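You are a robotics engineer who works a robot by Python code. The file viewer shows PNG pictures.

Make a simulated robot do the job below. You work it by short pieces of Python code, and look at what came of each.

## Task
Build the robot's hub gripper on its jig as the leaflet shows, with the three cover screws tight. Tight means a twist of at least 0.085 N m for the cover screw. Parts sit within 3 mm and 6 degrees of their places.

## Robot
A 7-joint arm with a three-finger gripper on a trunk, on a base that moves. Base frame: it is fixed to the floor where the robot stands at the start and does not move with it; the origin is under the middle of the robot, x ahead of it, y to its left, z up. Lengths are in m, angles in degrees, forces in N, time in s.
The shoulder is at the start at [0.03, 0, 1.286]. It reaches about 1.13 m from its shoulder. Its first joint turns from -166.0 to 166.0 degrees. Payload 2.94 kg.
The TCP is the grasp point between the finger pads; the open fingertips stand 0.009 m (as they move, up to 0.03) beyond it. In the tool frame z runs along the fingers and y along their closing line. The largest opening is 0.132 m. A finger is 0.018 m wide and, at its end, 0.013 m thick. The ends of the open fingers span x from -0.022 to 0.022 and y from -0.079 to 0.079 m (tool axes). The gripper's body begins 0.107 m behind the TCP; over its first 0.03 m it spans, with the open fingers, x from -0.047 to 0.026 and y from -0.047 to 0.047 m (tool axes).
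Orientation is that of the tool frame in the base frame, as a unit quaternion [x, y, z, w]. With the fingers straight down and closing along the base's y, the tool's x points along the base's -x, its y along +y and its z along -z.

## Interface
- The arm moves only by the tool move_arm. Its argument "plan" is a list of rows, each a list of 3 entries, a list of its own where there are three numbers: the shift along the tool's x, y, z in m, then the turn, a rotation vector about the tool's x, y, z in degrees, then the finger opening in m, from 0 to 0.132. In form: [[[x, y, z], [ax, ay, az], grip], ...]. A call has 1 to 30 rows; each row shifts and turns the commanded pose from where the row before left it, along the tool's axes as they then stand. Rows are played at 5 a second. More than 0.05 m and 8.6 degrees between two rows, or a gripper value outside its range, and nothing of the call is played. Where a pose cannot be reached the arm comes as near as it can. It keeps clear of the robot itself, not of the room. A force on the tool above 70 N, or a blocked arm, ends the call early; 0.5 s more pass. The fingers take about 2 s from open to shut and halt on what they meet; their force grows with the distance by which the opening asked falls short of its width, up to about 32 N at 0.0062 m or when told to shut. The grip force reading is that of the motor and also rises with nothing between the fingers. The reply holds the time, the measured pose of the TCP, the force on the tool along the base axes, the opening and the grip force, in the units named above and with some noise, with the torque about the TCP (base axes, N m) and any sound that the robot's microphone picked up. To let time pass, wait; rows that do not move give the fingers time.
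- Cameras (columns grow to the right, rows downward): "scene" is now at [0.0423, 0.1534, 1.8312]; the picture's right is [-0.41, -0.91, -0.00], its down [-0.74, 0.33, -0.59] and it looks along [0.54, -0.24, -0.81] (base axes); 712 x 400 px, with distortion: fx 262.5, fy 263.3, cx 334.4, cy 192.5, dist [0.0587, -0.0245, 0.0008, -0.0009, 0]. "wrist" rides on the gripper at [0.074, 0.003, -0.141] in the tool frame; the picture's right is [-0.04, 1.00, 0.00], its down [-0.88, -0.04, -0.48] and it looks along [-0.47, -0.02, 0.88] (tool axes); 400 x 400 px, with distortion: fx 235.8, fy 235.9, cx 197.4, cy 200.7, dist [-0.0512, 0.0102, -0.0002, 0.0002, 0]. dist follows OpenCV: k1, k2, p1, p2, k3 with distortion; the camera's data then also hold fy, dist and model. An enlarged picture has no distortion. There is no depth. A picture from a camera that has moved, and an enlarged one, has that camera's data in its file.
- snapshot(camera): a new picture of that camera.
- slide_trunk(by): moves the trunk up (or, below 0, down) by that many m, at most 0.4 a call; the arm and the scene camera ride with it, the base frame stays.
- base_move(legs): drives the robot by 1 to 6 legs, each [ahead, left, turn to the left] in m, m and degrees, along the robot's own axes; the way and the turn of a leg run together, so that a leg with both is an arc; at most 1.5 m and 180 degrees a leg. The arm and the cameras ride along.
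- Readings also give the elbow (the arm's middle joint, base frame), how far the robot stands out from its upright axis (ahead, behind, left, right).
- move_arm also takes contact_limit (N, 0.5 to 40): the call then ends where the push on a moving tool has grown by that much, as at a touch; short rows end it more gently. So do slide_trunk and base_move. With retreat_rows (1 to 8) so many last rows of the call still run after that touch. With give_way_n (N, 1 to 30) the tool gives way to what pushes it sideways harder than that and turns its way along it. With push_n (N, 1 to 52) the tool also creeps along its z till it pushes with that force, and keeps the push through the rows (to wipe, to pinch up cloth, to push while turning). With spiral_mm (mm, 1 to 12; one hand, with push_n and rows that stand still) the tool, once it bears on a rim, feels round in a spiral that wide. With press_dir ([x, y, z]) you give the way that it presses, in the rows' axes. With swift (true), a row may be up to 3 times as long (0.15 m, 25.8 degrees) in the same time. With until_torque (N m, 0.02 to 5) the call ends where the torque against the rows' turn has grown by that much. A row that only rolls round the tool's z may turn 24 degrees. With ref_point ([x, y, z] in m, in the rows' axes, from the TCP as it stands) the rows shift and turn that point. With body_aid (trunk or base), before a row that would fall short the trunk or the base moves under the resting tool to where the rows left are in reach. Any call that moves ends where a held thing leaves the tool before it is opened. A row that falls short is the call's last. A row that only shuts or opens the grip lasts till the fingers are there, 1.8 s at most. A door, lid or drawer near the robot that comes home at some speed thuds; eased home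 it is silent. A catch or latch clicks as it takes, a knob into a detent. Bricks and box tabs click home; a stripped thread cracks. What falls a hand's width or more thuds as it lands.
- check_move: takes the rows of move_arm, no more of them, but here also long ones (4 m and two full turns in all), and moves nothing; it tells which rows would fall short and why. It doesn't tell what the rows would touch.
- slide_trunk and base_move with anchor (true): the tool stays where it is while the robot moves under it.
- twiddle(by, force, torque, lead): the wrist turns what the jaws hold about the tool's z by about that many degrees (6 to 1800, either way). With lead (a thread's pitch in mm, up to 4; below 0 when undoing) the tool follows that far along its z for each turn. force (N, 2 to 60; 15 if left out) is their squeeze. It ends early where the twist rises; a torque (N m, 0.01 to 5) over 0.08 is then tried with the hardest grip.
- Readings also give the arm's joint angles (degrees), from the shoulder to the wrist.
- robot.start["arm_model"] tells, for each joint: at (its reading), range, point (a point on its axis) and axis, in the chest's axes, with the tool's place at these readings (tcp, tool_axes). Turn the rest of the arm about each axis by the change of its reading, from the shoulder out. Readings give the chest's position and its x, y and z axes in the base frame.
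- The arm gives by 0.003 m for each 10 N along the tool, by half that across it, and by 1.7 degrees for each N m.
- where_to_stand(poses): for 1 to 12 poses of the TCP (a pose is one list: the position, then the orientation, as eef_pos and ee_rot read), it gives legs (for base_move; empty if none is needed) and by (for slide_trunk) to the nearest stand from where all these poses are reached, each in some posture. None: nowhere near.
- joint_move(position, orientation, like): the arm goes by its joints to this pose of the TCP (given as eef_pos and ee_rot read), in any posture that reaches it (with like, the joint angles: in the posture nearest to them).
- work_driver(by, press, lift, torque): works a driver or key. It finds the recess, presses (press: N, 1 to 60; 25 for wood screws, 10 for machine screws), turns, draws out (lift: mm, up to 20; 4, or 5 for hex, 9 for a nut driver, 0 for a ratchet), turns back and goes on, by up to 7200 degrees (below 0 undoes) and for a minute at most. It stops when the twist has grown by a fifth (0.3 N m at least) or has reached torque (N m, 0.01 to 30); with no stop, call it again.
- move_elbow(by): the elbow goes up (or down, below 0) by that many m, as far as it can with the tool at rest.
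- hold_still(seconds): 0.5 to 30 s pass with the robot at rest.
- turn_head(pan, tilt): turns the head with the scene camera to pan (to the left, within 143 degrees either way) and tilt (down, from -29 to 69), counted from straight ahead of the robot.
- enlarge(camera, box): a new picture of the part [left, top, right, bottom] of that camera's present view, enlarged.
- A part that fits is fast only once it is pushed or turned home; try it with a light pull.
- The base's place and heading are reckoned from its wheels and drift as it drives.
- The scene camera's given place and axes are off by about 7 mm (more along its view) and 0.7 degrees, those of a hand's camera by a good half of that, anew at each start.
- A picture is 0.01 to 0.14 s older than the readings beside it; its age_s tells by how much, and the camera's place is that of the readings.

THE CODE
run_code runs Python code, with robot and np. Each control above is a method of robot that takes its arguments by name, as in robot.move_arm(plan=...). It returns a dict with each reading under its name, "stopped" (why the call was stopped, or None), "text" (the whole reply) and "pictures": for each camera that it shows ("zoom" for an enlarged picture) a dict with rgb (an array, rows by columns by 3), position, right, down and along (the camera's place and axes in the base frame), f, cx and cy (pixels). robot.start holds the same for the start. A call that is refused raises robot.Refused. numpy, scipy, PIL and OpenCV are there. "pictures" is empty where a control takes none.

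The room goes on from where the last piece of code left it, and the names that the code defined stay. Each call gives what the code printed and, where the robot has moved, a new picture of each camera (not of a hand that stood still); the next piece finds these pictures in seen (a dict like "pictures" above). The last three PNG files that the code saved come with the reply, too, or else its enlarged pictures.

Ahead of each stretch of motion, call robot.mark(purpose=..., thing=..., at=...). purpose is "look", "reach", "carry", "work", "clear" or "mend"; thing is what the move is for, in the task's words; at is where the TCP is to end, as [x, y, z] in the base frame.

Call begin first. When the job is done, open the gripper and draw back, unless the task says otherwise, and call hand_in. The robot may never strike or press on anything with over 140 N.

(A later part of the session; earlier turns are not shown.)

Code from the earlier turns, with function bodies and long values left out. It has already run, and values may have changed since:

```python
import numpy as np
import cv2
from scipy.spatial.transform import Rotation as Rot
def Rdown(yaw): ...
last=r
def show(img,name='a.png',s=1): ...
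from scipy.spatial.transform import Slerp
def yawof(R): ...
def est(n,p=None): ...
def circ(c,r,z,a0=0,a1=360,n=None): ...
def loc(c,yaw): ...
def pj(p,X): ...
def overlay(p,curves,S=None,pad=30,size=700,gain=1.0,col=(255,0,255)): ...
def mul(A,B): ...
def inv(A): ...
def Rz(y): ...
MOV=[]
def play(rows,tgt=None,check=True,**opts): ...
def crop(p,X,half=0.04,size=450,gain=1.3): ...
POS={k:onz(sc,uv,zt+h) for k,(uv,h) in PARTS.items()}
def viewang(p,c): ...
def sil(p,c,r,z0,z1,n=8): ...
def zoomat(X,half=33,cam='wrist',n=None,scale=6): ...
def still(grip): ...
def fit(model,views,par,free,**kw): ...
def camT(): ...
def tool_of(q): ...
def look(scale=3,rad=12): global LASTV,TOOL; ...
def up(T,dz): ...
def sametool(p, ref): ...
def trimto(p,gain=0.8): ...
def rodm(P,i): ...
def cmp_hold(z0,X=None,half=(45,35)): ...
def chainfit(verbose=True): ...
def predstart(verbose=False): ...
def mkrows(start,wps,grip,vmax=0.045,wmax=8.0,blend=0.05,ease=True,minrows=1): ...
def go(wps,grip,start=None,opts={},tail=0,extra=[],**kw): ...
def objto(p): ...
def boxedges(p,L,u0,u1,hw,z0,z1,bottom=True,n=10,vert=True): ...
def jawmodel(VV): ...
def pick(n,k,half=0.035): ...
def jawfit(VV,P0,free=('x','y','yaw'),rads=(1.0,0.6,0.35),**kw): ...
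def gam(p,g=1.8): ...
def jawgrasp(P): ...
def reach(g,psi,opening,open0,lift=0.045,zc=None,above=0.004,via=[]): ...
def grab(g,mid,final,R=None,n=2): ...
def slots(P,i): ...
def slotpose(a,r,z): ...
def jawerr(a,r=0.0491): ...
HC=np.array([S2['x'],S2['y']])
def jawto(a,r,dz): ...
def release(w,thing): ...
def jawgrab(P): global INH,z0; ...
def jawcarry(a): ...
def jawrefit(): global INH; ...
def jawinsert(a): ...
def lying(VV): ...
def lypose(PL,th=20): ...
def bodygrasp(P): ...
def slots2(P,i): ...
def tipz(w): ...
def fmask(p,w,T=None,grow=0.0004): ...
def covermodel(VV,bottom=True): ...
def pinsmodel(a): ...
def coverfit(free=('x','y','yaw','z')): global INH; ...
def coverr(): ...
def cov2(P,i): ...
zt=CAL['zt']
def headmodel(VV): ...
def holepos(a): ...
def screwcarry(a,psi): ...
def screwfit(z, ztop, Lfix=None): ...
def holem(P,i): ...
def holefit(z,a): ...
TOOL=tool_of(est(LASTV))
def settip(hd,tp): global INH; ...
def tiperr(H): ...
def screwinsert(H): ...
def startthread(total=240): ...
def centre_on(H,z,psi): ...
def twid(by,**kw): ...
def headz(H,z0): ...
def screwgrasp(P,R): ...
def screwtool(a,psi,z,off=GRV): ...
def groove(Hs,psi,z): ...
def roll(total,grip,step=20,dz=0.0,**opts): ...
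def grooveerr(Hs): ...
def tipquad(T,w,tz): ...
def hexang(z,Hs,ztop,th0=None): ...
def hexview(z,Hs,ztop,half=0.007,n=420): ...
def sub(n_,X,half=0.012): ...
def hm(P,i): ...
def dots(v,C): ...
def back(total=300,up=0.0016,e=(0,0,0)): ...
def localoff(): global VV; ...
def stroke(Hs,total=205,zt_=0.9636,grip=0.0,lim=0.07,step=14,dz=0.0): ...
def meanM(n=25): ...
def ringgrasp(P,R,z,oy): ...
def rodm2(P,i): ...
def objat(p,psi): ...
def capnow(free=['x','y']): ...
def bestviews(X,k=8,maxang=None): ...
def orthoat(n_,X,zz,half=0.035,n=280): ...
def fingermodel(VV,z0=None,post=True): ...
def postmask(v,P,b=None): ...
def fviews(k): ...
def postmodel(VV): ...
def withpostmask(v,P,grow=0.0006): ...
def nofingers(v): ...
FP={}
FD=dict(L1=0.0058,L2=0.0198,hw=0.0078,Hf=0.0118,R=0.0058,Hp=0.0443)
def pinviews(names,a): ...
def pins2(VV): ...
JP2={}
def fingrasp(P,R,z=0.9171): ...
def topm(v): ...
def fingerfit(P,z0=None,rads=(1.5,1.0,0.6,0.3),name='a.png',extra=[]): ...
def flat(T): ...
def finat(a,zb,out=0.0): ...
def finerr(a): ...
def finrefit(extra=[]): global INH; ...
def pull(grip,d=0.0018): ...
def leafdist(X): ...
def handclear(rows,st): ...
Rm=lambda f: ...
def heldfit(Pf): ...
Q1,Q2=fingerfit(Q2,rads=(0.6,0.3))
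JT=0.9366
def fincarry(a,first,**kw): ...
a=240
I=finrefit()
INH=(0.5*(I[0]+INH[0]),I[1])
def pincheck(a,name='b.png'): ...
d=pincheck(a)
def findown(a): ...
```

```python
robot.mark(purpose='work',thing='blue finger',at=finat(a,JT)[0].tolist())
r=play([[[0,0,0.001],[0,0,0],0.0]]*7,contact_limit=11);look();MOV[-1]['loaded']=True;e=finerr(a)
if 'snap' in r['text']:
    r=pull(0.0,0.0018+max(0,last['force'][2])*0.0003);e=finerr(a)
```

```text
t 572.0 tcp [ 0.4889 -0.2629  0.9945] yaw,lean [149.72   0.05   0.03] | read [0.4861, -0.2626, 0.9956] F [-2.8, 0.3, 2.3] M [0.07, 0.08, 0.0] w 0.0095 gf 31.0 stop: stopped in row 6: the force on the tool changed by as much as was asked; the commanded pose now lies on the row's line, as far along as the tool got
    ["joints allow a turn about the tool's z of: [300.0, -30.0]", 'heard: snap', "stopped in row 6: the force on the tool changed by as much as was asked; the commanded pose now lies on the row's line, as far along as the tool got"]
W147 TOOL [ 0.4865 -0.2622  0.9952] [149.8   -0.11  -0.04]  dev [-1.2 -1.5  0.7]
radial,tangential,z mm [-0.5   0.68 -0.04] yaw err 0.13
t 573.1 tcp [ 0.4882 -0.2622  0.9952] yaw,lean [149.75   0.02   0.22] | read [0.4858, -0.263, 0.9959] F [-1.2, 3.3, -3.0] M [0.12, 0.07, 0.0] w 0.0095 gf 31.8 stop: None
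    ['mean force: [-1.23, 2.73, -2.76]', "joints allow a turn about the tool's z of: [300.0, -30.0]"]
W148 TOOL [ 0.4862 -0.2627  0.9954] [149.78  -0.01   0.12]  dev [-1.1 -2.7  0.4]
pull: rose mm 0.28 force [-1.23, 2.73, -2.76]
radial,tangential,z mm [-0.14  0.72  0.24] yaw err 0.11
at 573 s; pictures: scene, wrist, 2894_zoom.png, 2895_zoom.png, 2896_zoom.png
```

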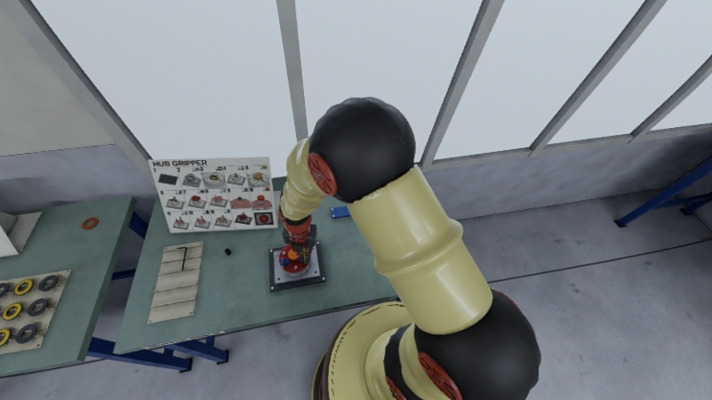

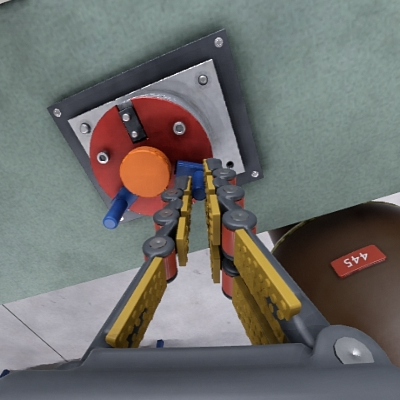

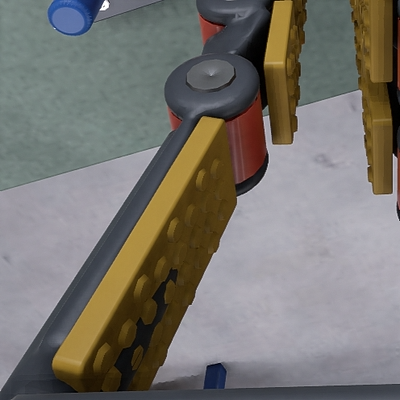

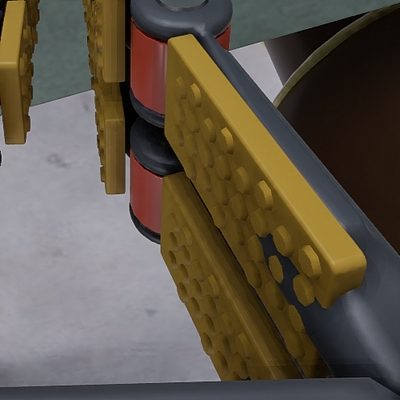

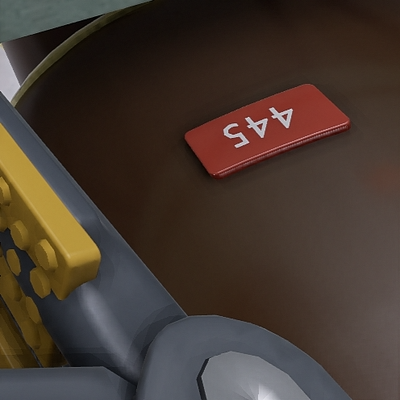

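```python
robot.mark(purpose='clear',thing='blue finger',at=(TOOL[0]+[0,0,0.04]).tolist())
play([[[0,0,0.0009],[0,0,0],0.018],still(0.018)])
P=FP['fA'];psi=-130;R=Rdown(psi);g=fingrasp(P,R)
robot.mark(purpose='reach',thing='blue finger',at=g.tolist())
st=predstart(True);y0=yawof(st[1])[0]
pm=lambda f,z:np.r_[st[0][:2]*(1-f)+g[:2]*f+np.array([0.03,-0.015])*np.sin(np.pi*f),z]
wps=[(st[0]+[0,0,0.045],Rdown(y0-4))]+[(pm(f,zz),Rdown(y0+(psi-y0)*fr)) for f,zz,fr in((0.33,1.035,0.33),(0.67,1.01,0.66))]+[(g+[0,0,0.06],Rdown(psi+6)),(g+[0,0,0.005],R)]
rows=mkrows(st,wps,[0.018,0.024,0.024,0.024,0.024],blend=[0.025,0.05,0.05,0.03],vmax=0.035,wmax=14.5);print(len(rows))
c=robot.check_move(plan=rows);print(c['text'][:300])
play(rows,wps[-1],swift=True)
look();Q1,Q2=fingerfit(P,rads=(2.5,1.5,1.0,0.6,0.3))
print((fingrasp(Q2,TOOL[1])-TOOL[0])*1e3,last['joint angles'])
```

```text
t 574.3 tcp [ 0.4881 -0.2625  0.996 ] yaw,lean [149.8   -0.02   0.1 ] | read [0.4871, -0.2624, 0.9962] F [-0.5, 0.3, 0.1] M [-0.01, 0.0, 0.0] w 0.0177 gf 0.1 stop: None
    ["joints allow a turn about the tool's z of: [300.0, -30.0]"]
pred-now mm [-0.08  0.16 -0.19] [-0.12 -0.01 -0.11]
26
every row is in reach
t 580.7 tcp [ 0.2711 -0.6929  0.9206] yaw,lean [-129.75    0.29    0.21] | read [0.2681, -0.6931, 0.9216] F [-0.2, -0.3, 0.3] M [-0.01, -0.03, 0.0] w 0.0234 gf 0.0 stop: None
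    ["joints allow a turn about the tool's z of: [100.0, -240.0]"]
W149 TOOL [ 0.2694 -0.6934  0.9211] [-129.74    0.29    0.17] err mm [ 0.28 -0.9  -0.97] deg [ 0.17 -0.29  0.26] dev [ 0.2 -2.   0.7]
{'x': 0.26986, 'y': -0.69365, 'yaw': 234.2} n 66 / 66 med px 0.25
{'x': 0.26984, 'y': -0.69358} n 52 / 52 med px 0.54
[-0.2079  0.6082 -4.0291] [60.9, 7.5, 50.9, 109.0, 1.6, 12.6, 67.1]
at 581 s; pictures: scene, wrist, a.png
```

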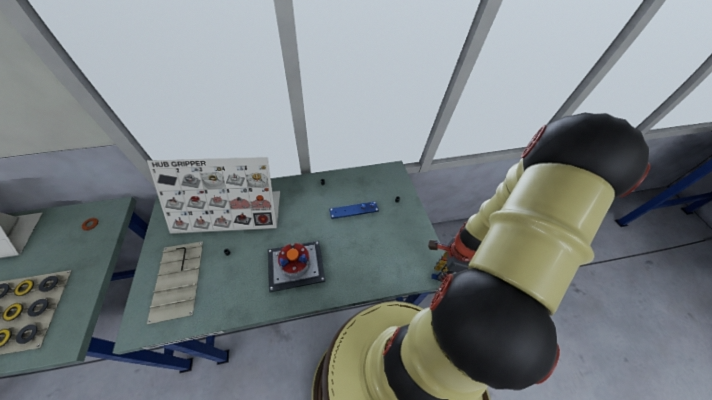

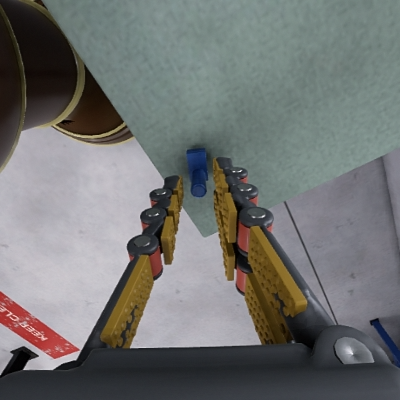

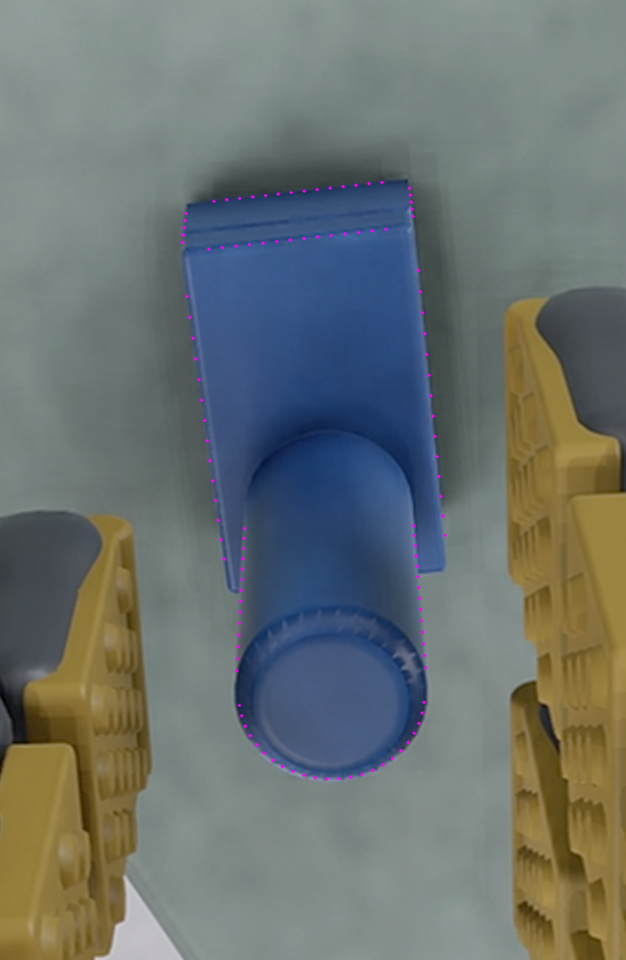

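```python
g=fingrasp(Q2,TOOL[1]);Pf=Q2
grab(g,0.018,0.0,R=Rdown(psi));look()
Q1,Q2=heldfit(Pf)
INH=mul(inv(TOOL),(np.array([Q2['x'],Q2['y'],zt]),Rz(Q2['yaw'])));print(INH[0]*1e3,(Q2['yaw']-yawof(TOOL[1])[0])%360)
a=0;J=JP2[a]
if 0.009<last['width']<0.011 and abs(INH[0][1]-0.001)<0.0005:
    fincarry(a,np.array([0.004,0.006,0.05]),vmax=0.03)
    look();I=finrefit();finerr(a)
```

```text
pred-now mm [-0.07  0.45  0.25] [-0.15  0.28 -0.24]
t 581.8 tcp [ 0.2703 -0.6936  0.9186] yaw,lean [-129.8     0.16    0.38] | read [0.27, -0.6929, 0.9191] F [1.1, -0.3, -0.2] M [-0.03, 0.0, -0.03] w 0.0102 gf 31.5 stop: None
    ["joints allow a turn about the tool's z of: [100.0, -240.0]"]
W150 TOOL [ 0.2691 -0.6936  0.918 ] [-129.74    0.19    0.27] err mm [-0.07 -0.79  0.95] deg [ 0.27 -0.19  0.26] dev [ 0.6 -1.2 -0.5]
231.15 234.9 239.63 239.63 {'x': 0.27004, 'y': -0.69439, 'yaw': 239.69} n 46 / 46 med px 0.31
{'x': 0.2696, 'y': -0.6942} n 26 / 26 med px 0.73
[-0.3856  1.2759 59.455 ] 9.433048118486681
pred-now mm [ 0.03  0.14 -0.07] [-0.23  0.19 -0.23]
164.0
t 587.8 tcp [ 0.5575 -0.2421  1.0273] yaw,lean [-20.94   0.14   0.13] | read [0.5553, -0.2413, 1.0282] F [-0.6, -0.4, -0.4] M [0.02, 0.0, 0.03] w 0.0102 gf 31.1 stop: None
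    ["joints allow a turn about the tool's z of: [130.0, -200.0]"]
W151 TOOL [ 0.5567 -0.2417  1.028 ] [-20.87   0.15   0.2 ] err mm [0.55 0.29 1.03] deg [ 0.2  -0.15  0.02] dev [-0.1 -0.1  0.9]
{'x': 0.55757, 'y': -0.24055, 'yaw': -11.15} n 46 / 46 med px 0.21
{'x': 0.55716, 'y': -0.2406} n 22 / 26 med px 0.42
in hand moved [ 0.08 -0.14 -0.  ] 0.29 top vs foot [-0.41 -0.05]
radial,tangential,z mm [ 0.89  0.62 31.94] yaw err 0.02
at 588 s; pictures: scene, wrist, a.png
```

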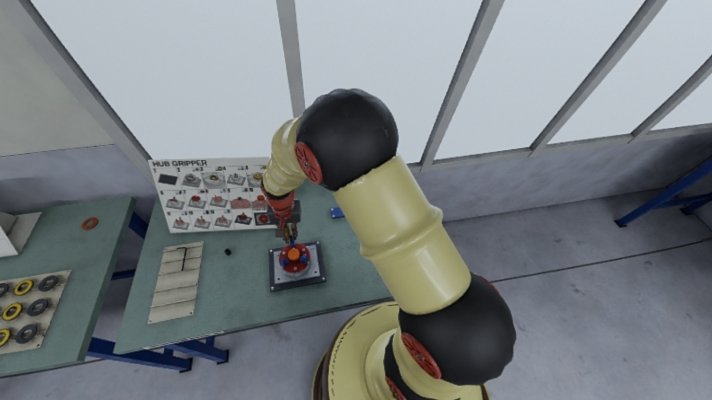

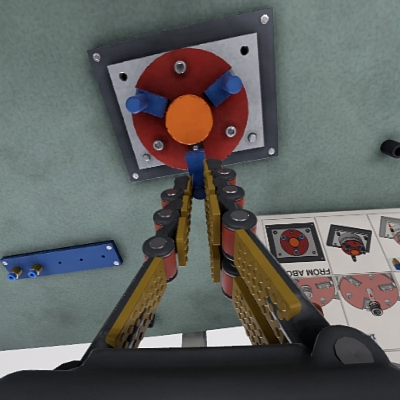

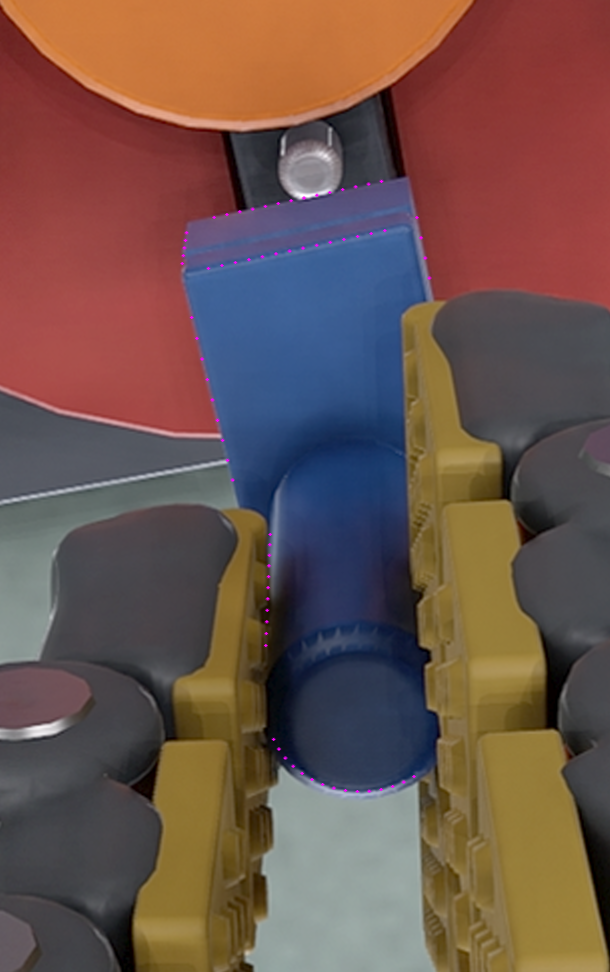

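```python
INH=I
ci=loc((J['x'],J['y']),J['yaw'])(-0.014,0)[:2];zp=zoomat([*ci,0.941],(18,18));va=viewang(zp,ci)
Pp=fit(lambda P,i:[circ((P['x'],P['y']),0.0024,0.9429,va+100,va+260,20)]+sil(zp,(P['x'],P['y']),0.0025,0.938,0.942,6),[zp],dict(x=ci[0],y=ci[1]),['x','y'],rads=(0.7,0.3))
d=np.array([Pp['x'],Pp['y']])-ci;print('inner pin off',np.round(d*1e3,2))
show(overlay(gam(zp,1.3),fit.curves(0),S=4.0,pad=80),'b.png')
if np.linalg.norm(d)<0.0008:
    JP2[a]=dict(JP2[a],x=JP2[a]['x']+d[0]*0.5,y=JP2[a]['y']+d[1]*0.5);J=JP2[a]
    e=findown(a)
```

```text
{'x': 0.54301, 'y': -0.23796} n 32 / 32 med px 0.34
inner pin off [0.04 0.15]
pred-now mm [-0.29 -0.05 -0.42] [-0.16  0.14 -0.01]
t 589.9 tcp [ 0.5562 -0.2403  1.005 ] yaw,lean [-21.42  -0.01   0.11] | read [0.557, -0.2416, 1.0058] F [-1.0, 0.1, 0.3] M [-0.01, -0.03, 0.0] w 0.0102 gf 32.1 stop: None
    ["joints allow a turn about the tool's z of: [130.0, -200.0]"]
W152 TOOL [ 0.5557 -0.2413  1.0053] [-21.36   0.     0.07] err mm [-0.28  0.51  0.11] deg [ 0.07 -0.   -0.18] dev [ 0.2 -1.3  0.4]
radial,tangential,z mm [-0.39  0.52  9.21] yaw err -0.18
pred-now mm [ 0.03 -0.08 -0.06] [-0.09  0.02  0.17]
t 593.2 tcp [ 0.5572 -0.2416  0.996 ] yaw,lean [-21.44  -0.09  -0.06] | read [0.5551, -0.2409, 0.9955] F [0.3, -1.6, -1.4] M [-0.08, 0.01, -0.01] w 0.0102 gf 32.2 stop: stopped in row 13: the force on the tool changed by as much as was asked; the commanded pose now lies on the row's line, as far along as the tool got
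    ["joints allow a turn about the tool's z of: [130.0, -200.0]", 'heard: snap', "stopped in row 13: the force on the tool changed by as much as was asked; the commanded pose now lies on the row's line, as far along as the tool got"]
W153 TOOL [ 0.5558 -0.2414  0.9961] [-21.37  -0.04  -0.09] err mm [-0.19  0.39  2.1 ] deg [-0.09  0.04 -0.19] dev [-0.9 -0.1  0.1]
radial,tangential,z mm [-0.28  0.24 -0.  ] yaw err -0.19
at 593 s; pictures: scene, wrist, b.png, a.png
```

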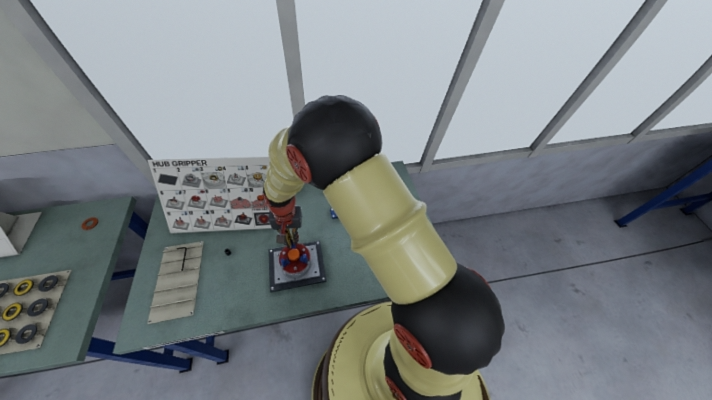

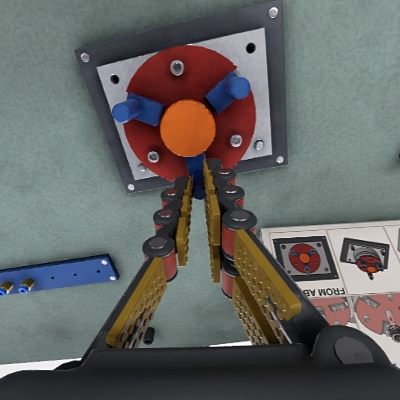

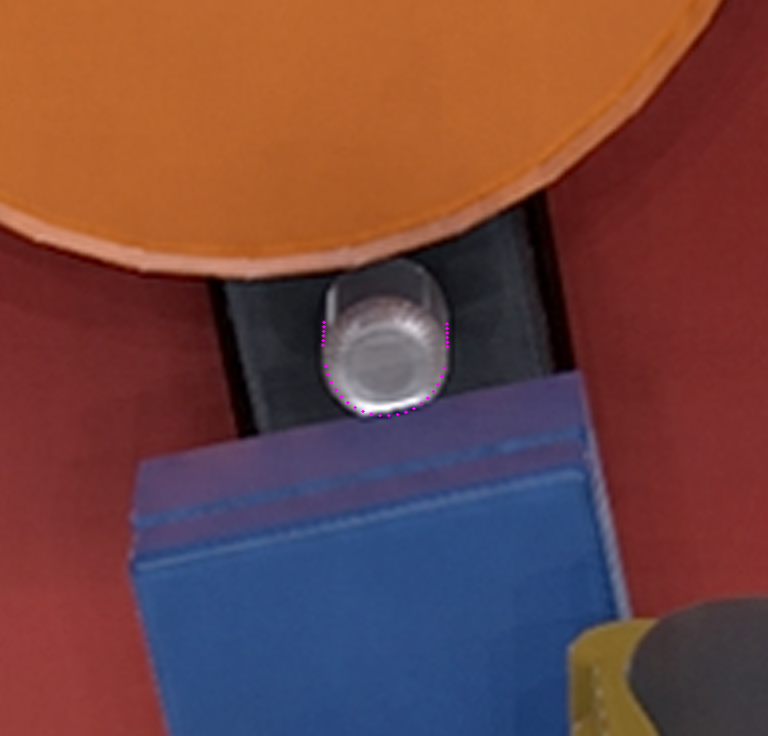

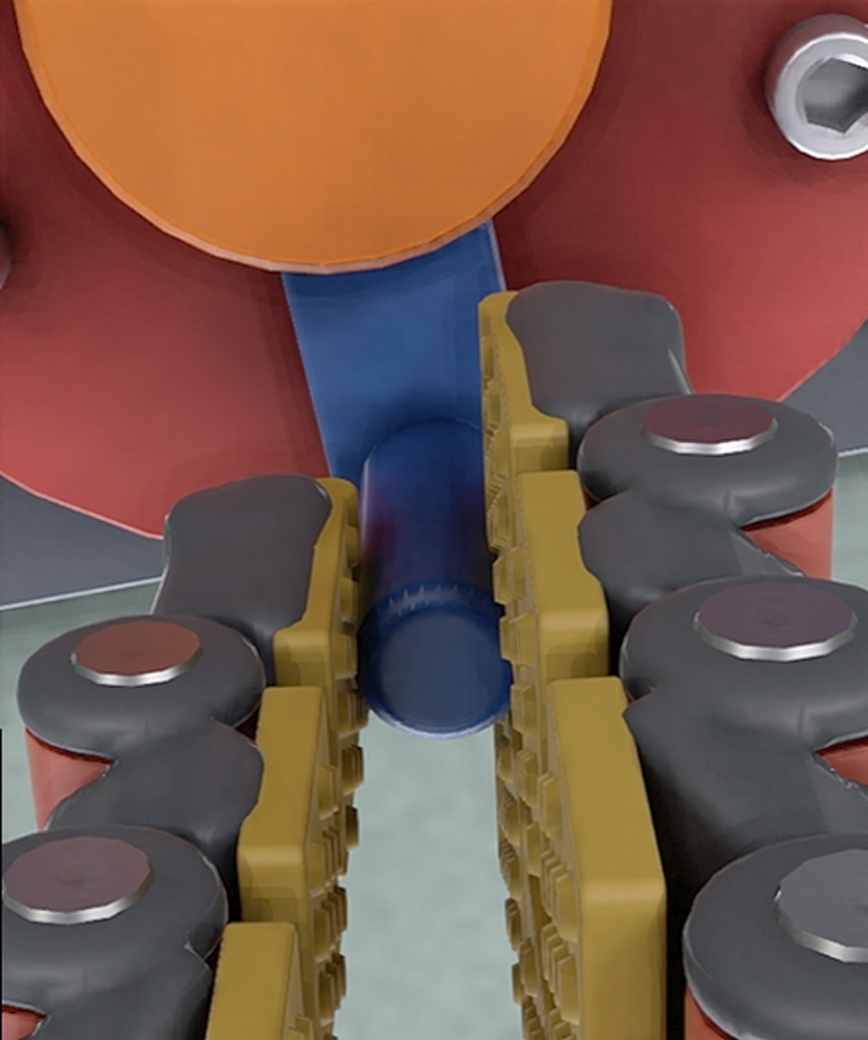

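```python
robot.mark(purpose='work',thing='blue finger',at=TOOL[0].tolist())
r=pull(0.0,0.0015);e=finerr(a)
rows_=[];SV={}
for nm_ in ['slA','slB','slC']:
    X=POS[nm_]+[0,0,0.0];o=bestviews(X)
    def ok(pa):
        n=pa.shape[0];c=pa[n//3:2*n//3,n//3:2*n//3]
        return c.mean()<45 and pa.mean()>c.mean()*1.5 and ((pa[...,0]-pa[...,2])>25).mean()<0.02
    o=[t for t in o if ok(t[2])]
    SV[nm_]=[t[1] for t in o];print(nm_,[(t[1],round(t[0]*1e3,2)) for t in o])
    sel=[SV[nm_][i] for i in np.unique(np.linspace(0,len(o)-1,6).astype(int))]
    ims=[crop(est(n_),X,0.025,230,2.0)['rgb'] for n_ in sel]+[np.zeros((230,230,3),np.uint8)]*(6-len(sel));print(sel)
    rows_.append(np.hstack(ims))
show(np.vstack(rows_),'b.png',1)
```

```text
t 594.3 tcp [ 0.5564 -0.2415  0.9955] yaw,lean [-21.36  -0.05  -0.04] | read [0.5548, -0.241, 0.9957] F [-1.1, 0.6, -7.1] M [0.02, -0.02, 0.01] w 0.0102 gf 31.6 stop: None
    ['mean force: [-0.81, -0.15, -6.83]', "joints allow a turn about the tool's z of: [130.0, -200.0]"]
W154 TOOL [ 0.5555 -0.2415  0.9963] [-21.35  -0.03   0.02]  dev [-0.3 -0.4  1. ]
pull: rose mm 0.28 force [-0.81, -0.15, -6.83]
radial,tangential,z mm [-0.63  0.14  0.29] yaw err -0.18
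slA [('W24', np.float64(0.36)), ('W23', np.float64(0.36)), ('W2', np.float64(0.49)), ('W5', np.float64(0.66)), ('SC1', np.float64(0.79))]
['W24', 'W23', 'W2', 'W5', 'SC1']
slB [('W75', np.float64(0.44)), ('W74', np.float64(0.44)), ('W43', np.float64(0.57)), ('W44', np.float64(0.57)), ('W153', np.float64(0.73)), ('W154', np.float64(0.73)), ('W152', np.float64(0.73)), ('SC1', np.float64(0.8))]
['W75', 'W74', 'W43', 'W153', 'W154', 'SC1']
slC [('W91', np.float64(0.51)), ('W78', np.float64(0.52)), ('W77', np.float64(0.53)), ('W76', np.float64(0.53)), ('W56', np.float64(0.54)), ('W55', np.float64(0.54)), ('W54', np.float64(0.54)), ('W90', np.float64(0.54)), ('W89', np.float64(0.54)), ('W53', np.float64(0.54)), ('W87', np.float64(0.54)), ('W85', np.float64(0.54)), ('W84', np.float64(0.55)), ('W30', np.float64(0.56)), ('W29', np.float64(0.56)), ('W27', np.float64(0.56)), ('W26', np.float64(0.56)), ('W28', np.float64(0.56)), ('W22', np.float64(0.56)), ('W21', np.float64(0.57)), ('W141', np.float64(0.57)), ('W139', np.float64(0.57)), ('W140', np.float64(0.57)), ('W14', np.float64(0.57)), ('W15', np.float64(0.57)), ('W138', np.float64(0.57)), ('W99', np.float64(0.57)), ('W137', np.float64(0.57)), ('W13', np.float64(0.57)), ('W136', np.float64(0.58)), ('W119', np.float64(0.58)), ('W61', np.float64(0.58)), ('W62', np.float64(0.58)), ('W98', np.float64(0.58)), ('W20', np.float64(0.58)), ('W60', np.float64(0.58)), ('W97', np.float64(0.59)), ('W25', np.float64(0.59)), ('W114', np.float64(0.59)), ('W18', np.float64(0.59)), ('W19', np.float64(0.59)), ('W108', np.float64(0.59)), ('W135', np.float64(0.59)), ('W118', np.float64(0.6)), ('W117', np.float64(0.6)), ('W69', np.float64(0.6)), ('W59', np.float64(0.6)), ('W68', np.float64(0.61)), ('W67', np.float64(0.61)), ('W66', np.float64(0.61)),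 ('W112', np.float64(0.61)), ('W39', np.float64(0.63)), ('W38', np.float64(0.64)), ('W37', np.float64(0.64)), ('SC1', np.float64(0.73)), ('W49', np.float64(0.84))]
['W91', 'W85', 'W140', 'W98', 'W117', 'W49']
at 594 s; pictures: scene, wrist, b.png
```

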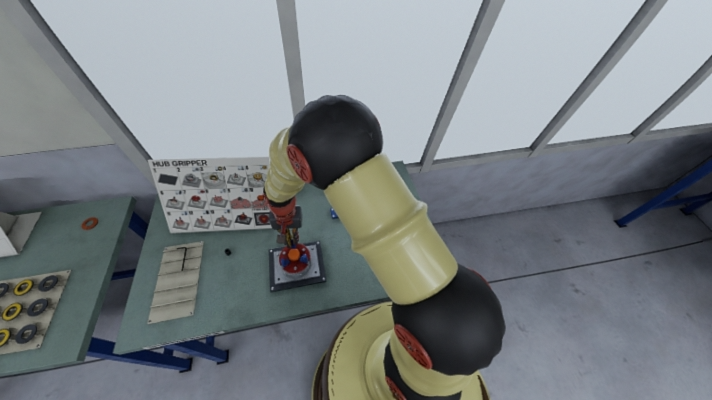

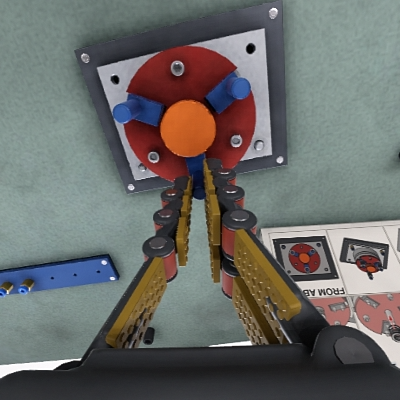

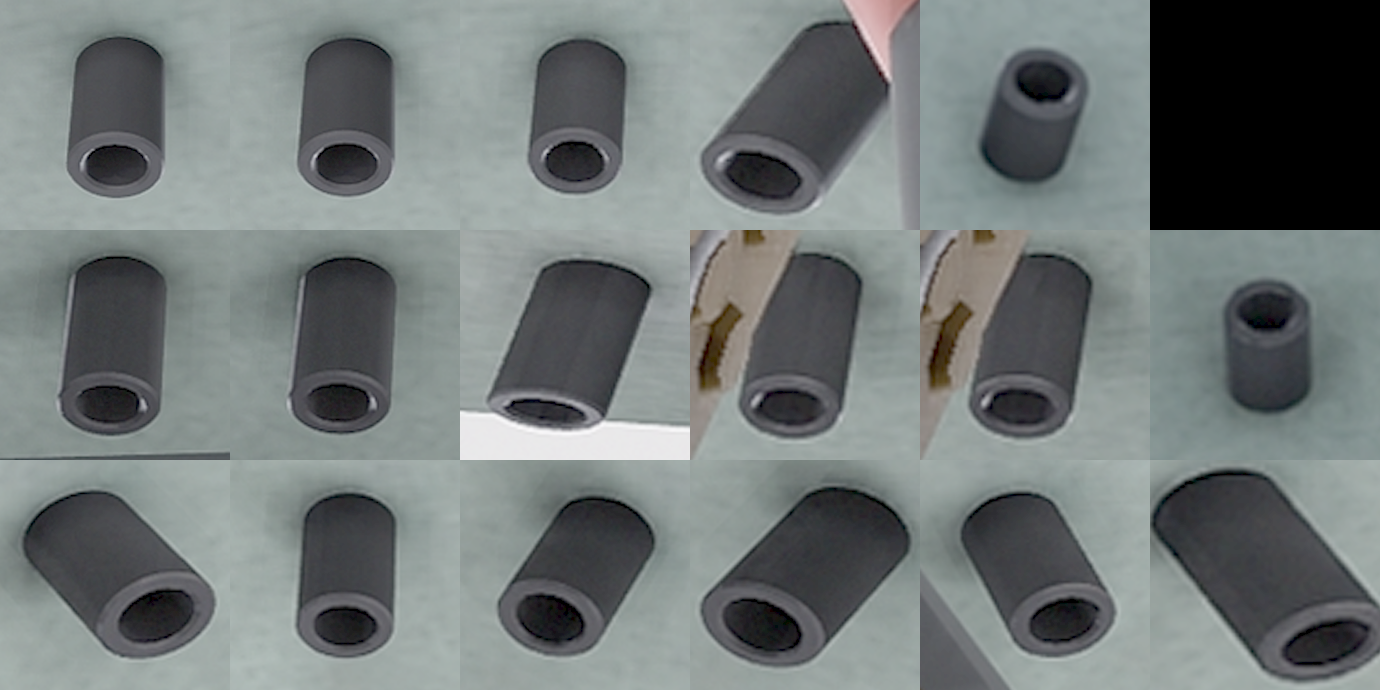

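```python
def sleevem(VV,inner=True):
    def m(P,i):
        c=(P['x'],P['y']);a=viewang(VV[i],c);b=P.get('z0',zt)
        C=[circ(c,P['R'],b+P['h'],a+95,a+265,20),circ(c,P['R'],b,a-75,a+75,16)]+sil(VV[i],c,P['R'],b+0.002,b+P['h']-0.002,12)
        if inner: C.append(circ(c,P['r'],b+P['h']))
        return C
    return m
sets={'slC':['W91','W85','W140','W98','W117','W49','W76','W30','W114','SC1'],'slA':['W24','W23','W2','W5','SC1'],'slB':['W75','W74','W43','W153','SC1']}
SL={};SD_=dict(R=0.009,r=0.0064,h=0.026);out=[]
for k in sets:
    VV=[nofingers(gam(crop(est(n_),POS[k],0.025,300,1.0),1.6)) for n_ in sets[k]]
    P=dict(SD_,x=POS[k][0],y=POS[k][1])
    P=fit(sleevem(VV,False),VV,P,['x','y','h'] if k=='slC' else ['x','y'],rads=(3,2,1.2),verbose=False,blur=1.2)
    P=fit(sleevem(VV),VV,P,['x','y','h','R','r'],rads=(1.0,0.6,0.4),blur=1.2);SL[k]=P
    if k=='slC': SD_={q:P[q] for q in SD_}
    out.append(np.hstack([dots(VV[i],fit.curves(i)) for i in (0,2,3,4)]))
show(np.vstack(out),'b.png',1)
POST={}
for a_,names in ((120,['W144','W146','W148','W151','W152','W154']),(240,['W151','W152','W153','W154'])):
    J=JP2[a_];c=loc((J['x'],J['y']),J['yaw'])(0.0015 if a_==120 else 0,0)
    VV=[crop(est(n_),np.r_[c[:2],0.965],0.03,400,1.0) for n_ in names]
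    P=fit(lambda P,i:topm(VV[i])(P,i),VV,dict(FD,x=c[0],y=c[1],z0=JT),['x','y'],rads=(1.2,0.6,0.3));POST[a_]=np.array([P['x'],P['y']]);print(a_,np.round((POST[a_]-c[:2])*1e3,2),np.hypot(*(POST[a_]-HC[:2])))
O=mul(TOOL,(np.r_[INH[0][:2],0.025],Rz(0)))[0];POST[0]=O[:2];print(POST)
```

```text
{'x': 0.6644, 'y': -0.00721, 'h': 0.02336, 'R': 0.00936, 'r': 0.00597} n 730 / 730 med px 0.42
{'x': 0.62149, 'y': -0.73803, 'h': 0.02327, 'R': 0.00932, 'r': 0.00587} n 380 / 386 med px 0.55
{'x': 0.84268, 'y': -0.46989, 'h': 0.02363, 'R': 0.00919, 'r': 0.00573} n 383 / 384 med px 0.76
{'x': 0.502, 'y': -0.18997} n 312 / 312 med px 1.18
120 [-0.42 -0.01] 0.04311712130102395
{'x': 0.48526, 'y': -0.26339} n 208 / 208 med px 0.5
240 [ 0.19 -0.39] 0.04376309918006835
{120: array([ 0.502, -0.19 ]), 240: array([ 0.4853, -0.2634]), 0: array([ 0.5561, -0.2406])}
at 594 s; pictures: b.png
```

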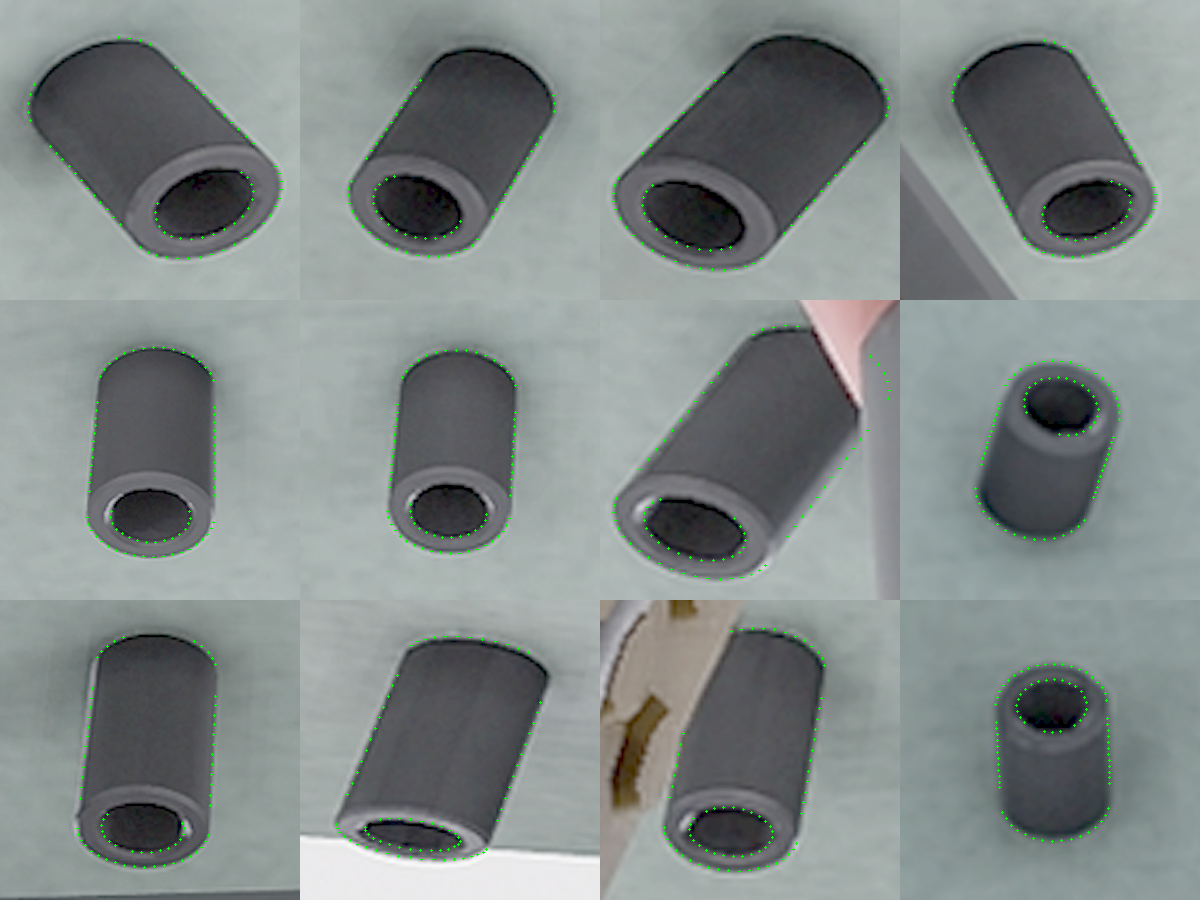

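```python
def letgo(w,thing):
    fz=last.get('mean force',last['force'])[2]
    robot.mark(purpose='clear',thing=thing,at=(TOOL[0]+[0,0,0.04]).tolist())
    return play([[[0,0,float(-fz*0.0003)],[0,0,0],w],still(w)])
SZ=0.8991
def sleevefit(P,b=zt,rads=(2.0,1.2,0.6,0.3),extra=[]):
    z=zoomat([P['x'],P['y'],b+0.012],(36,42));zm=gam(z,1.6);zm['mask']=fmask(z,last['width']+0.0004,grow=0.0003)
    Q=fit(sleevem([zm]),[zm],dict(SD_,x=P['x'],y=P['y'],z0=b),['x','y'],rads=rads)
    show(overlay(gam(z,1.7),fit.curves(0)+extra,S=2.0,pad=100),'a.png');return Q
def sleevereach(k,psi,open0,lift):
    P=SL[k];g=ringgrasp(P,Rdown(psi),SZ,0.0006)
    robot.mark(purpose='reach',thing='black sleeve',at=g.tolist())
    reach(g,psi,0.032,open0,lift=lift,above=0.005)
    look();Q=sleevefit(P);print((ringgrasp(Q,TOOL[1],SZ,0.0006)-TOOL[0])*1e3);return Q
letgo(0.018,'blue finger')
psi=-25;Q=sleevereach('slB',psi,0.018,0.045)
```

```text
t 595.6 tcp [ 0.5567 -0.2421  0.9957] yaw,lean [-21.29  -0.14  -0.06] | read [0.5548, -0.2407, 0.9956] F [-0.3, 0.3, 0.9] M [0.0, 0.0, -0.01] w 0.0175 gf 0.0 stop: None
    ["joints allow a turn about the tool's z of: [130.0, -200.0]"]
pred-now mm [ 0.27 -0.1  -1.64] [-0.02 -0.03  0.18]
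t 599.7 tcp [ 0.843  -0.469   0.9065] yaw,lean [-25.11   0.17  -0.01] | read [0.8413, -0.4701, 0.9054] F [0.2, -0.4, -0.2] M [-0.02, 0.0, 0.0] w 0.0319 gf 0.1 stop: None
    ["joints allow a turn about the tool's z of: [150.0, -190.0]"]
W155 TOOL [ 0.8422 -0.4693  0.9058] [-25.12   0.18   0.01] err mm [-0.04  1.02  1.65] deg [ 0.01 -0.18 -0.12] dev [-0.2 -0.7 -0.6]
{'x': 0.84278, 'y': -0.46995} n 87 / 88 med px 0.84
[ 0.145  -1.0731 -6.6505]
at 600 s; pictures: scene, wrist, a.png
```

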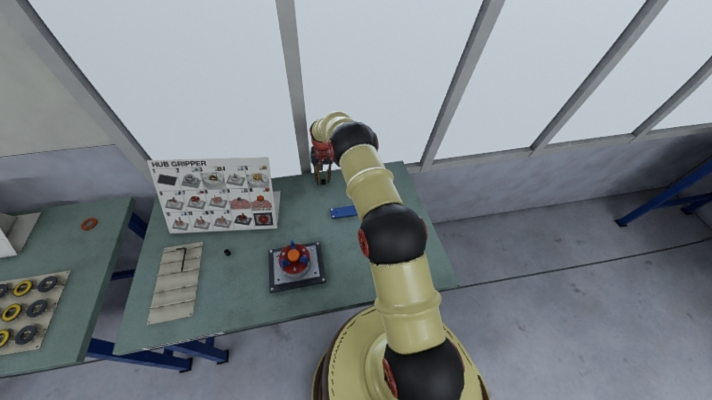

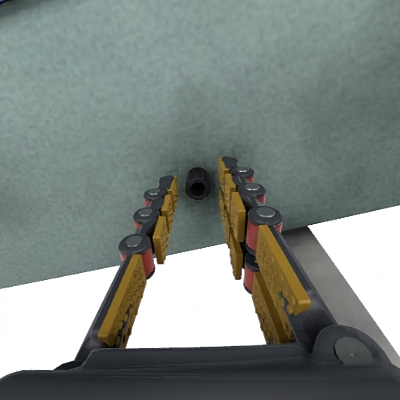

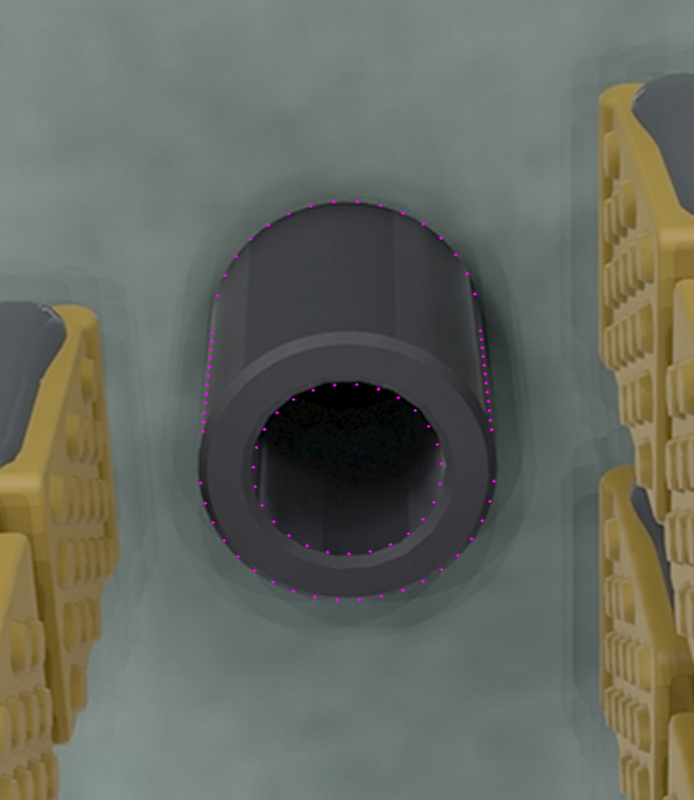

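```python
PT=JT+0.044;FT=JT+0.012
def sleevegrab(Q,psi):
    global INH
    grab(ringgrasp(Q,Rdown(psi),SZ,0.0006),0.027,0.0,R=Rdown(psi));look()
    c=mul(TOOL,(np.array([-0.00025,0.0006,0.03]),Rz(0)))[0]
    Q=sleevefit(dict(x=c[0],y=c[1]),rads=(1.0,0.6,0.3))
    INH=mul(inv(TOOL),(np.array([Q['x'],Q['y'],zt]),Rz(0)));print('in hand',INH[0]*1e3)
    return 0.016<last['width']<0.020
def sleevecarry(a,psi,first):
    T=objat([*POST[a],PT+0.005],psi)
    robot.mark(purpose='carry',thing='black sleeve',at=objat([*POST[a],FT],psi)[0].tolist())
    st=predstart(True);u=(st[0][:2]-T[0][:2])/np.linalg.norm(st[0][:2]-T[0][:2])
    Rm=lambda f:Slerp([0,1],Rot.concatenate([st[1],T[1]]))(f)
    wps=[(st[0]+first,Rm(0.08)),(np.r_[T[0][:2]+u*0.12,T[0][2]+0.016],Rm(0.75)),(T[0]+[0,0,0.012],T[1]),T]
    rows=mkrows(st,wps,0.0,blend=[0.03,0.05,0.009],vmax=0.028);print('leaflet room',handclear(rows,st).min())
    play(rows,T);look();return sleevenow(a)
def sleevenow(a):
    O=mul(TOOL,INH)[0];c=POST[a]
    z=zoomat([*c,0.962],(30,40));zm=dict(z);zm['mask']=fmask(z,last['width']+0.0004,grow=0.0003)
    u=pj(z,np.vstack([circ(O[:2],0.0102,O[2]),circ(O[:2],0.0102,O[2]+0.024)]));cv2.fillConvexPoly(zm['mask'],cv2.convexHull(np.round(u).astype(np.int32)),1)
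    va=viewang(z,c);d=np.zeros(2);cv=[]
    try:
        Pp=fit(lambda P,i:sil(z,(P['x'],P['y']),0.006,FT+0.001,PT-0.002,24)+[circ((P['x'],P['y']),0.006,FT,va-70,va+70,16)],[zm],dict(x=c[0],y=c[1]),['x','y'],rads=(1.0,0.6,0.3));cv=fit.curves(0)
        d=np.array([Pp['x'],Pp['y']])-c
    except Exception as ex: print('post not seen')
    Q=sleevefit(dict(x=O[0],y=O[1]),b=O[2],rads=(1.0,0.6,0.3),extra=cv)
    print('post off',np.round(d*1e3,2),'sleeve vs held',np.round((np.array([Q['x'],Q['y']])-O[:2])*1e3,2),'sleeve vs post',np.round((O-[*c,PT])*1e3,2));return d
a=0
if sleevegrab(Q,psi): psi=-32;d=sleevecarry(a,psi,np.array([-0.006,0.005,0.06]))
```

```text
pred-now mm [ 0.1  -0.58 -0.31] [0.   0.15 0.11]
t 601.0 tcp [ 0.8436 -0.4696  0.8993] yaw,lean [-25.11  -0.11   0.02] | read [0.8422, -0.4707, 0.9002] F [0.7, 0.2, 0.4] M [0.02, 0.0, -0.01] w 0.0183 gf 31.9 stop: None
    ["joints allow a turn about the tool's z of: [150.0, -190.0]"]
W156 TOOL [ 0.8426 -0.4701  0.8987] [-25.11  -0.1    0.01] err mm [ 0.31  0.31 -0.4 ] deg [ 0.01  0.1  -0.11] dev [-0.3 -0.7 -0.4]
{'x': 0.84287, 'y': -0.4697} n 57 / 60 med px 0.98
in hand [-0.143   0.4746 40.1137]
pred-now mm [-0.05 -0.08  0.02] [ 0.01 -0.09  0.12]
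leaflet room 97.0
t 606.1 tcp [ 0.5558 -0.2418  1.0273] yaw,lean [-32.25   0.06  -0.03] | read [0.5555, -0.2416, 1.0266] F [-0.1, -0.1, -0.8] M [-0.02, 0.0, -0.02] w 0.0183 gf 31.5 stop: None
    ["joints allow a turn about the tool's z of: [120.0, -210.0]"]
W157 TOOL [ 0.5555 -0.2411  1.0261] [-32.14   0.09   0.05] err mm [-0.24 -0.22  0.34] deg [ 0.05 -0.09 -0.14] dev [ 0.4  0.1 -1.1]
{'x': 0.55674, 'y': -0.24083} n 37 / 38 med px 0.19
{'x': 0.5561, 'y': -0.24078} n 61 / 61 med px 0.75
post off [ 0.59 -0.28] sleeve vs held [ 0.13 -0.02] sleeve vs post [-0.18 -0.19  5.34]
at 606 s; pictures: scene, wrist, a.png
```

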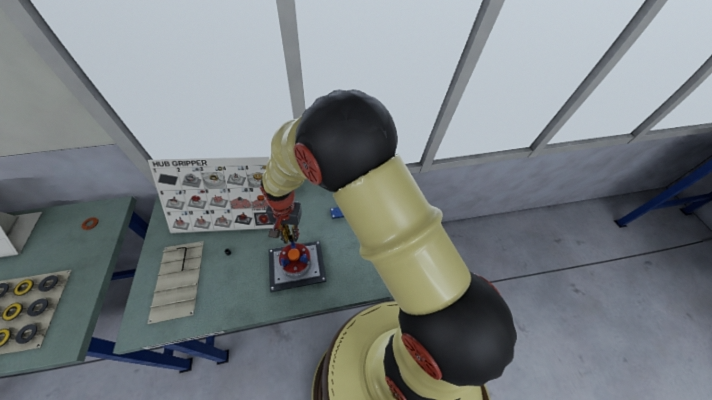

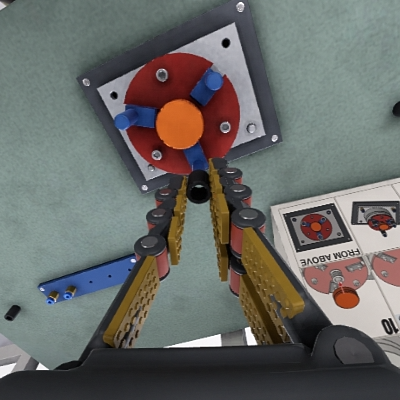

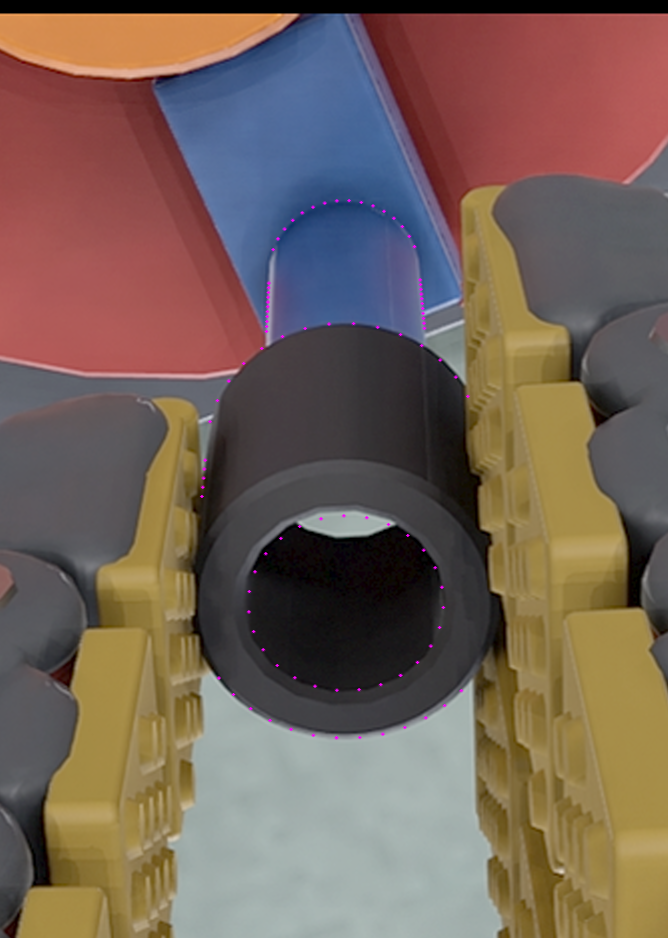

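```python
POST[a]=POST[a]+d*0.8
def sleevedown(a):
    c=POST[a]
    go([objto([*c,PT+0.0012])],0.0,vmax=0.0016,ease=False);look()
    e=mul(TOOL,INH)[0]-[*c,PT];print(np.round(e*1e3,2))
    if np.linalg.norm(e[:2])<0.0014:
        go([objto([*c,PT+0.0001]),objto([*c,PT-0.004]),objto([*c,FT-0.004])],0.0,vmax=0.0016,blend=0.0004,ease=False,opts=dict(contact_limit=11));look();MOV[-1]['loaded']=True
        e=mul(TOOL,INH)[0]-[*c,FT];print('vs seat',np.round(e*1e3,2))
    O=mul(TOOL,INH)[0];Q=sleevefit(dict(x=O[0],y=O[1]),b=O[2],rads=(1.0,0.6,0.3));print('sleeve vs held',np.round(TOOL[1].inv().apply([Q['x']-O[0],Q['y']-O[1],0])*1e3,2));return e
e=sleevedown(a)
```

```text
pred-now mm [ 0.11  0.05 -0.15] [-0.02  0.08  0.13]
t 606.9 tcp [ 0.5558 -0.2428  1.0231] yaw,lean [-32.19   0.13  -0.06] | read [0.5556, -0.2407, 1.0209] F [-1.0, 1.2, 0.7] M [0.02, -0.01, 0.02] w 0.0183 gf 32.1 stop: None
    ["joints allow a turn about the tool's z of: [120.0, -210.0]"]
W158 TOOL [ 0.5559 -0.2407  1.0219] [-32.15   0.05  -0.01] err mm [-0.31  0.39 -0.02] deg [-0.04 -0.04 -0.14] dev [ 1.1  1.6 -0.9]
[-0.34  0.35  1.18]
pred-now mm [ 0.07 -0.06 -0.  ] [0.06 0.03 0.12]
t 612.5 tcp [ 0.5575 -0.2409  0.9873] yaw,lean [-32.13  -0.08   0.06] | read [0.5559, -0.2402, 0.989] F [-1.1, -0.7, 3.3] M [0.0, 0.06, 0.0] w 0.0183 gf 32.1 stop: stopped in row 24: the force on the tool changed by as much as was asked; the commanded pose now lies on the row's line, as far along as the tool got
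    ["joints allow a turn about the tool's z of: [120.0, -210.0]", "stopped in row 24: the force on the tool changed by as much as was asked; the commanded pose now lies on the row's line, as far along as the tool got"]
W159 TOOL [ 0.5568 -0.2411  0.9888] [-32.17  -0.05  -0.02] err mm [ 0.56 -0.05  4.12] deg [-0.07  0.07 -0.14] dev [ 0.1 -0.3  1.6]
vs seat [ 0.49 -0.06  0.12]
{'x': 0.5573, 'y': -0.24086} n 52 / 62 med px 0.7
sleeve vs held [-0.18  0.09 -0.  ]
at 612 s; pictures: scene, wrist, a.png
```

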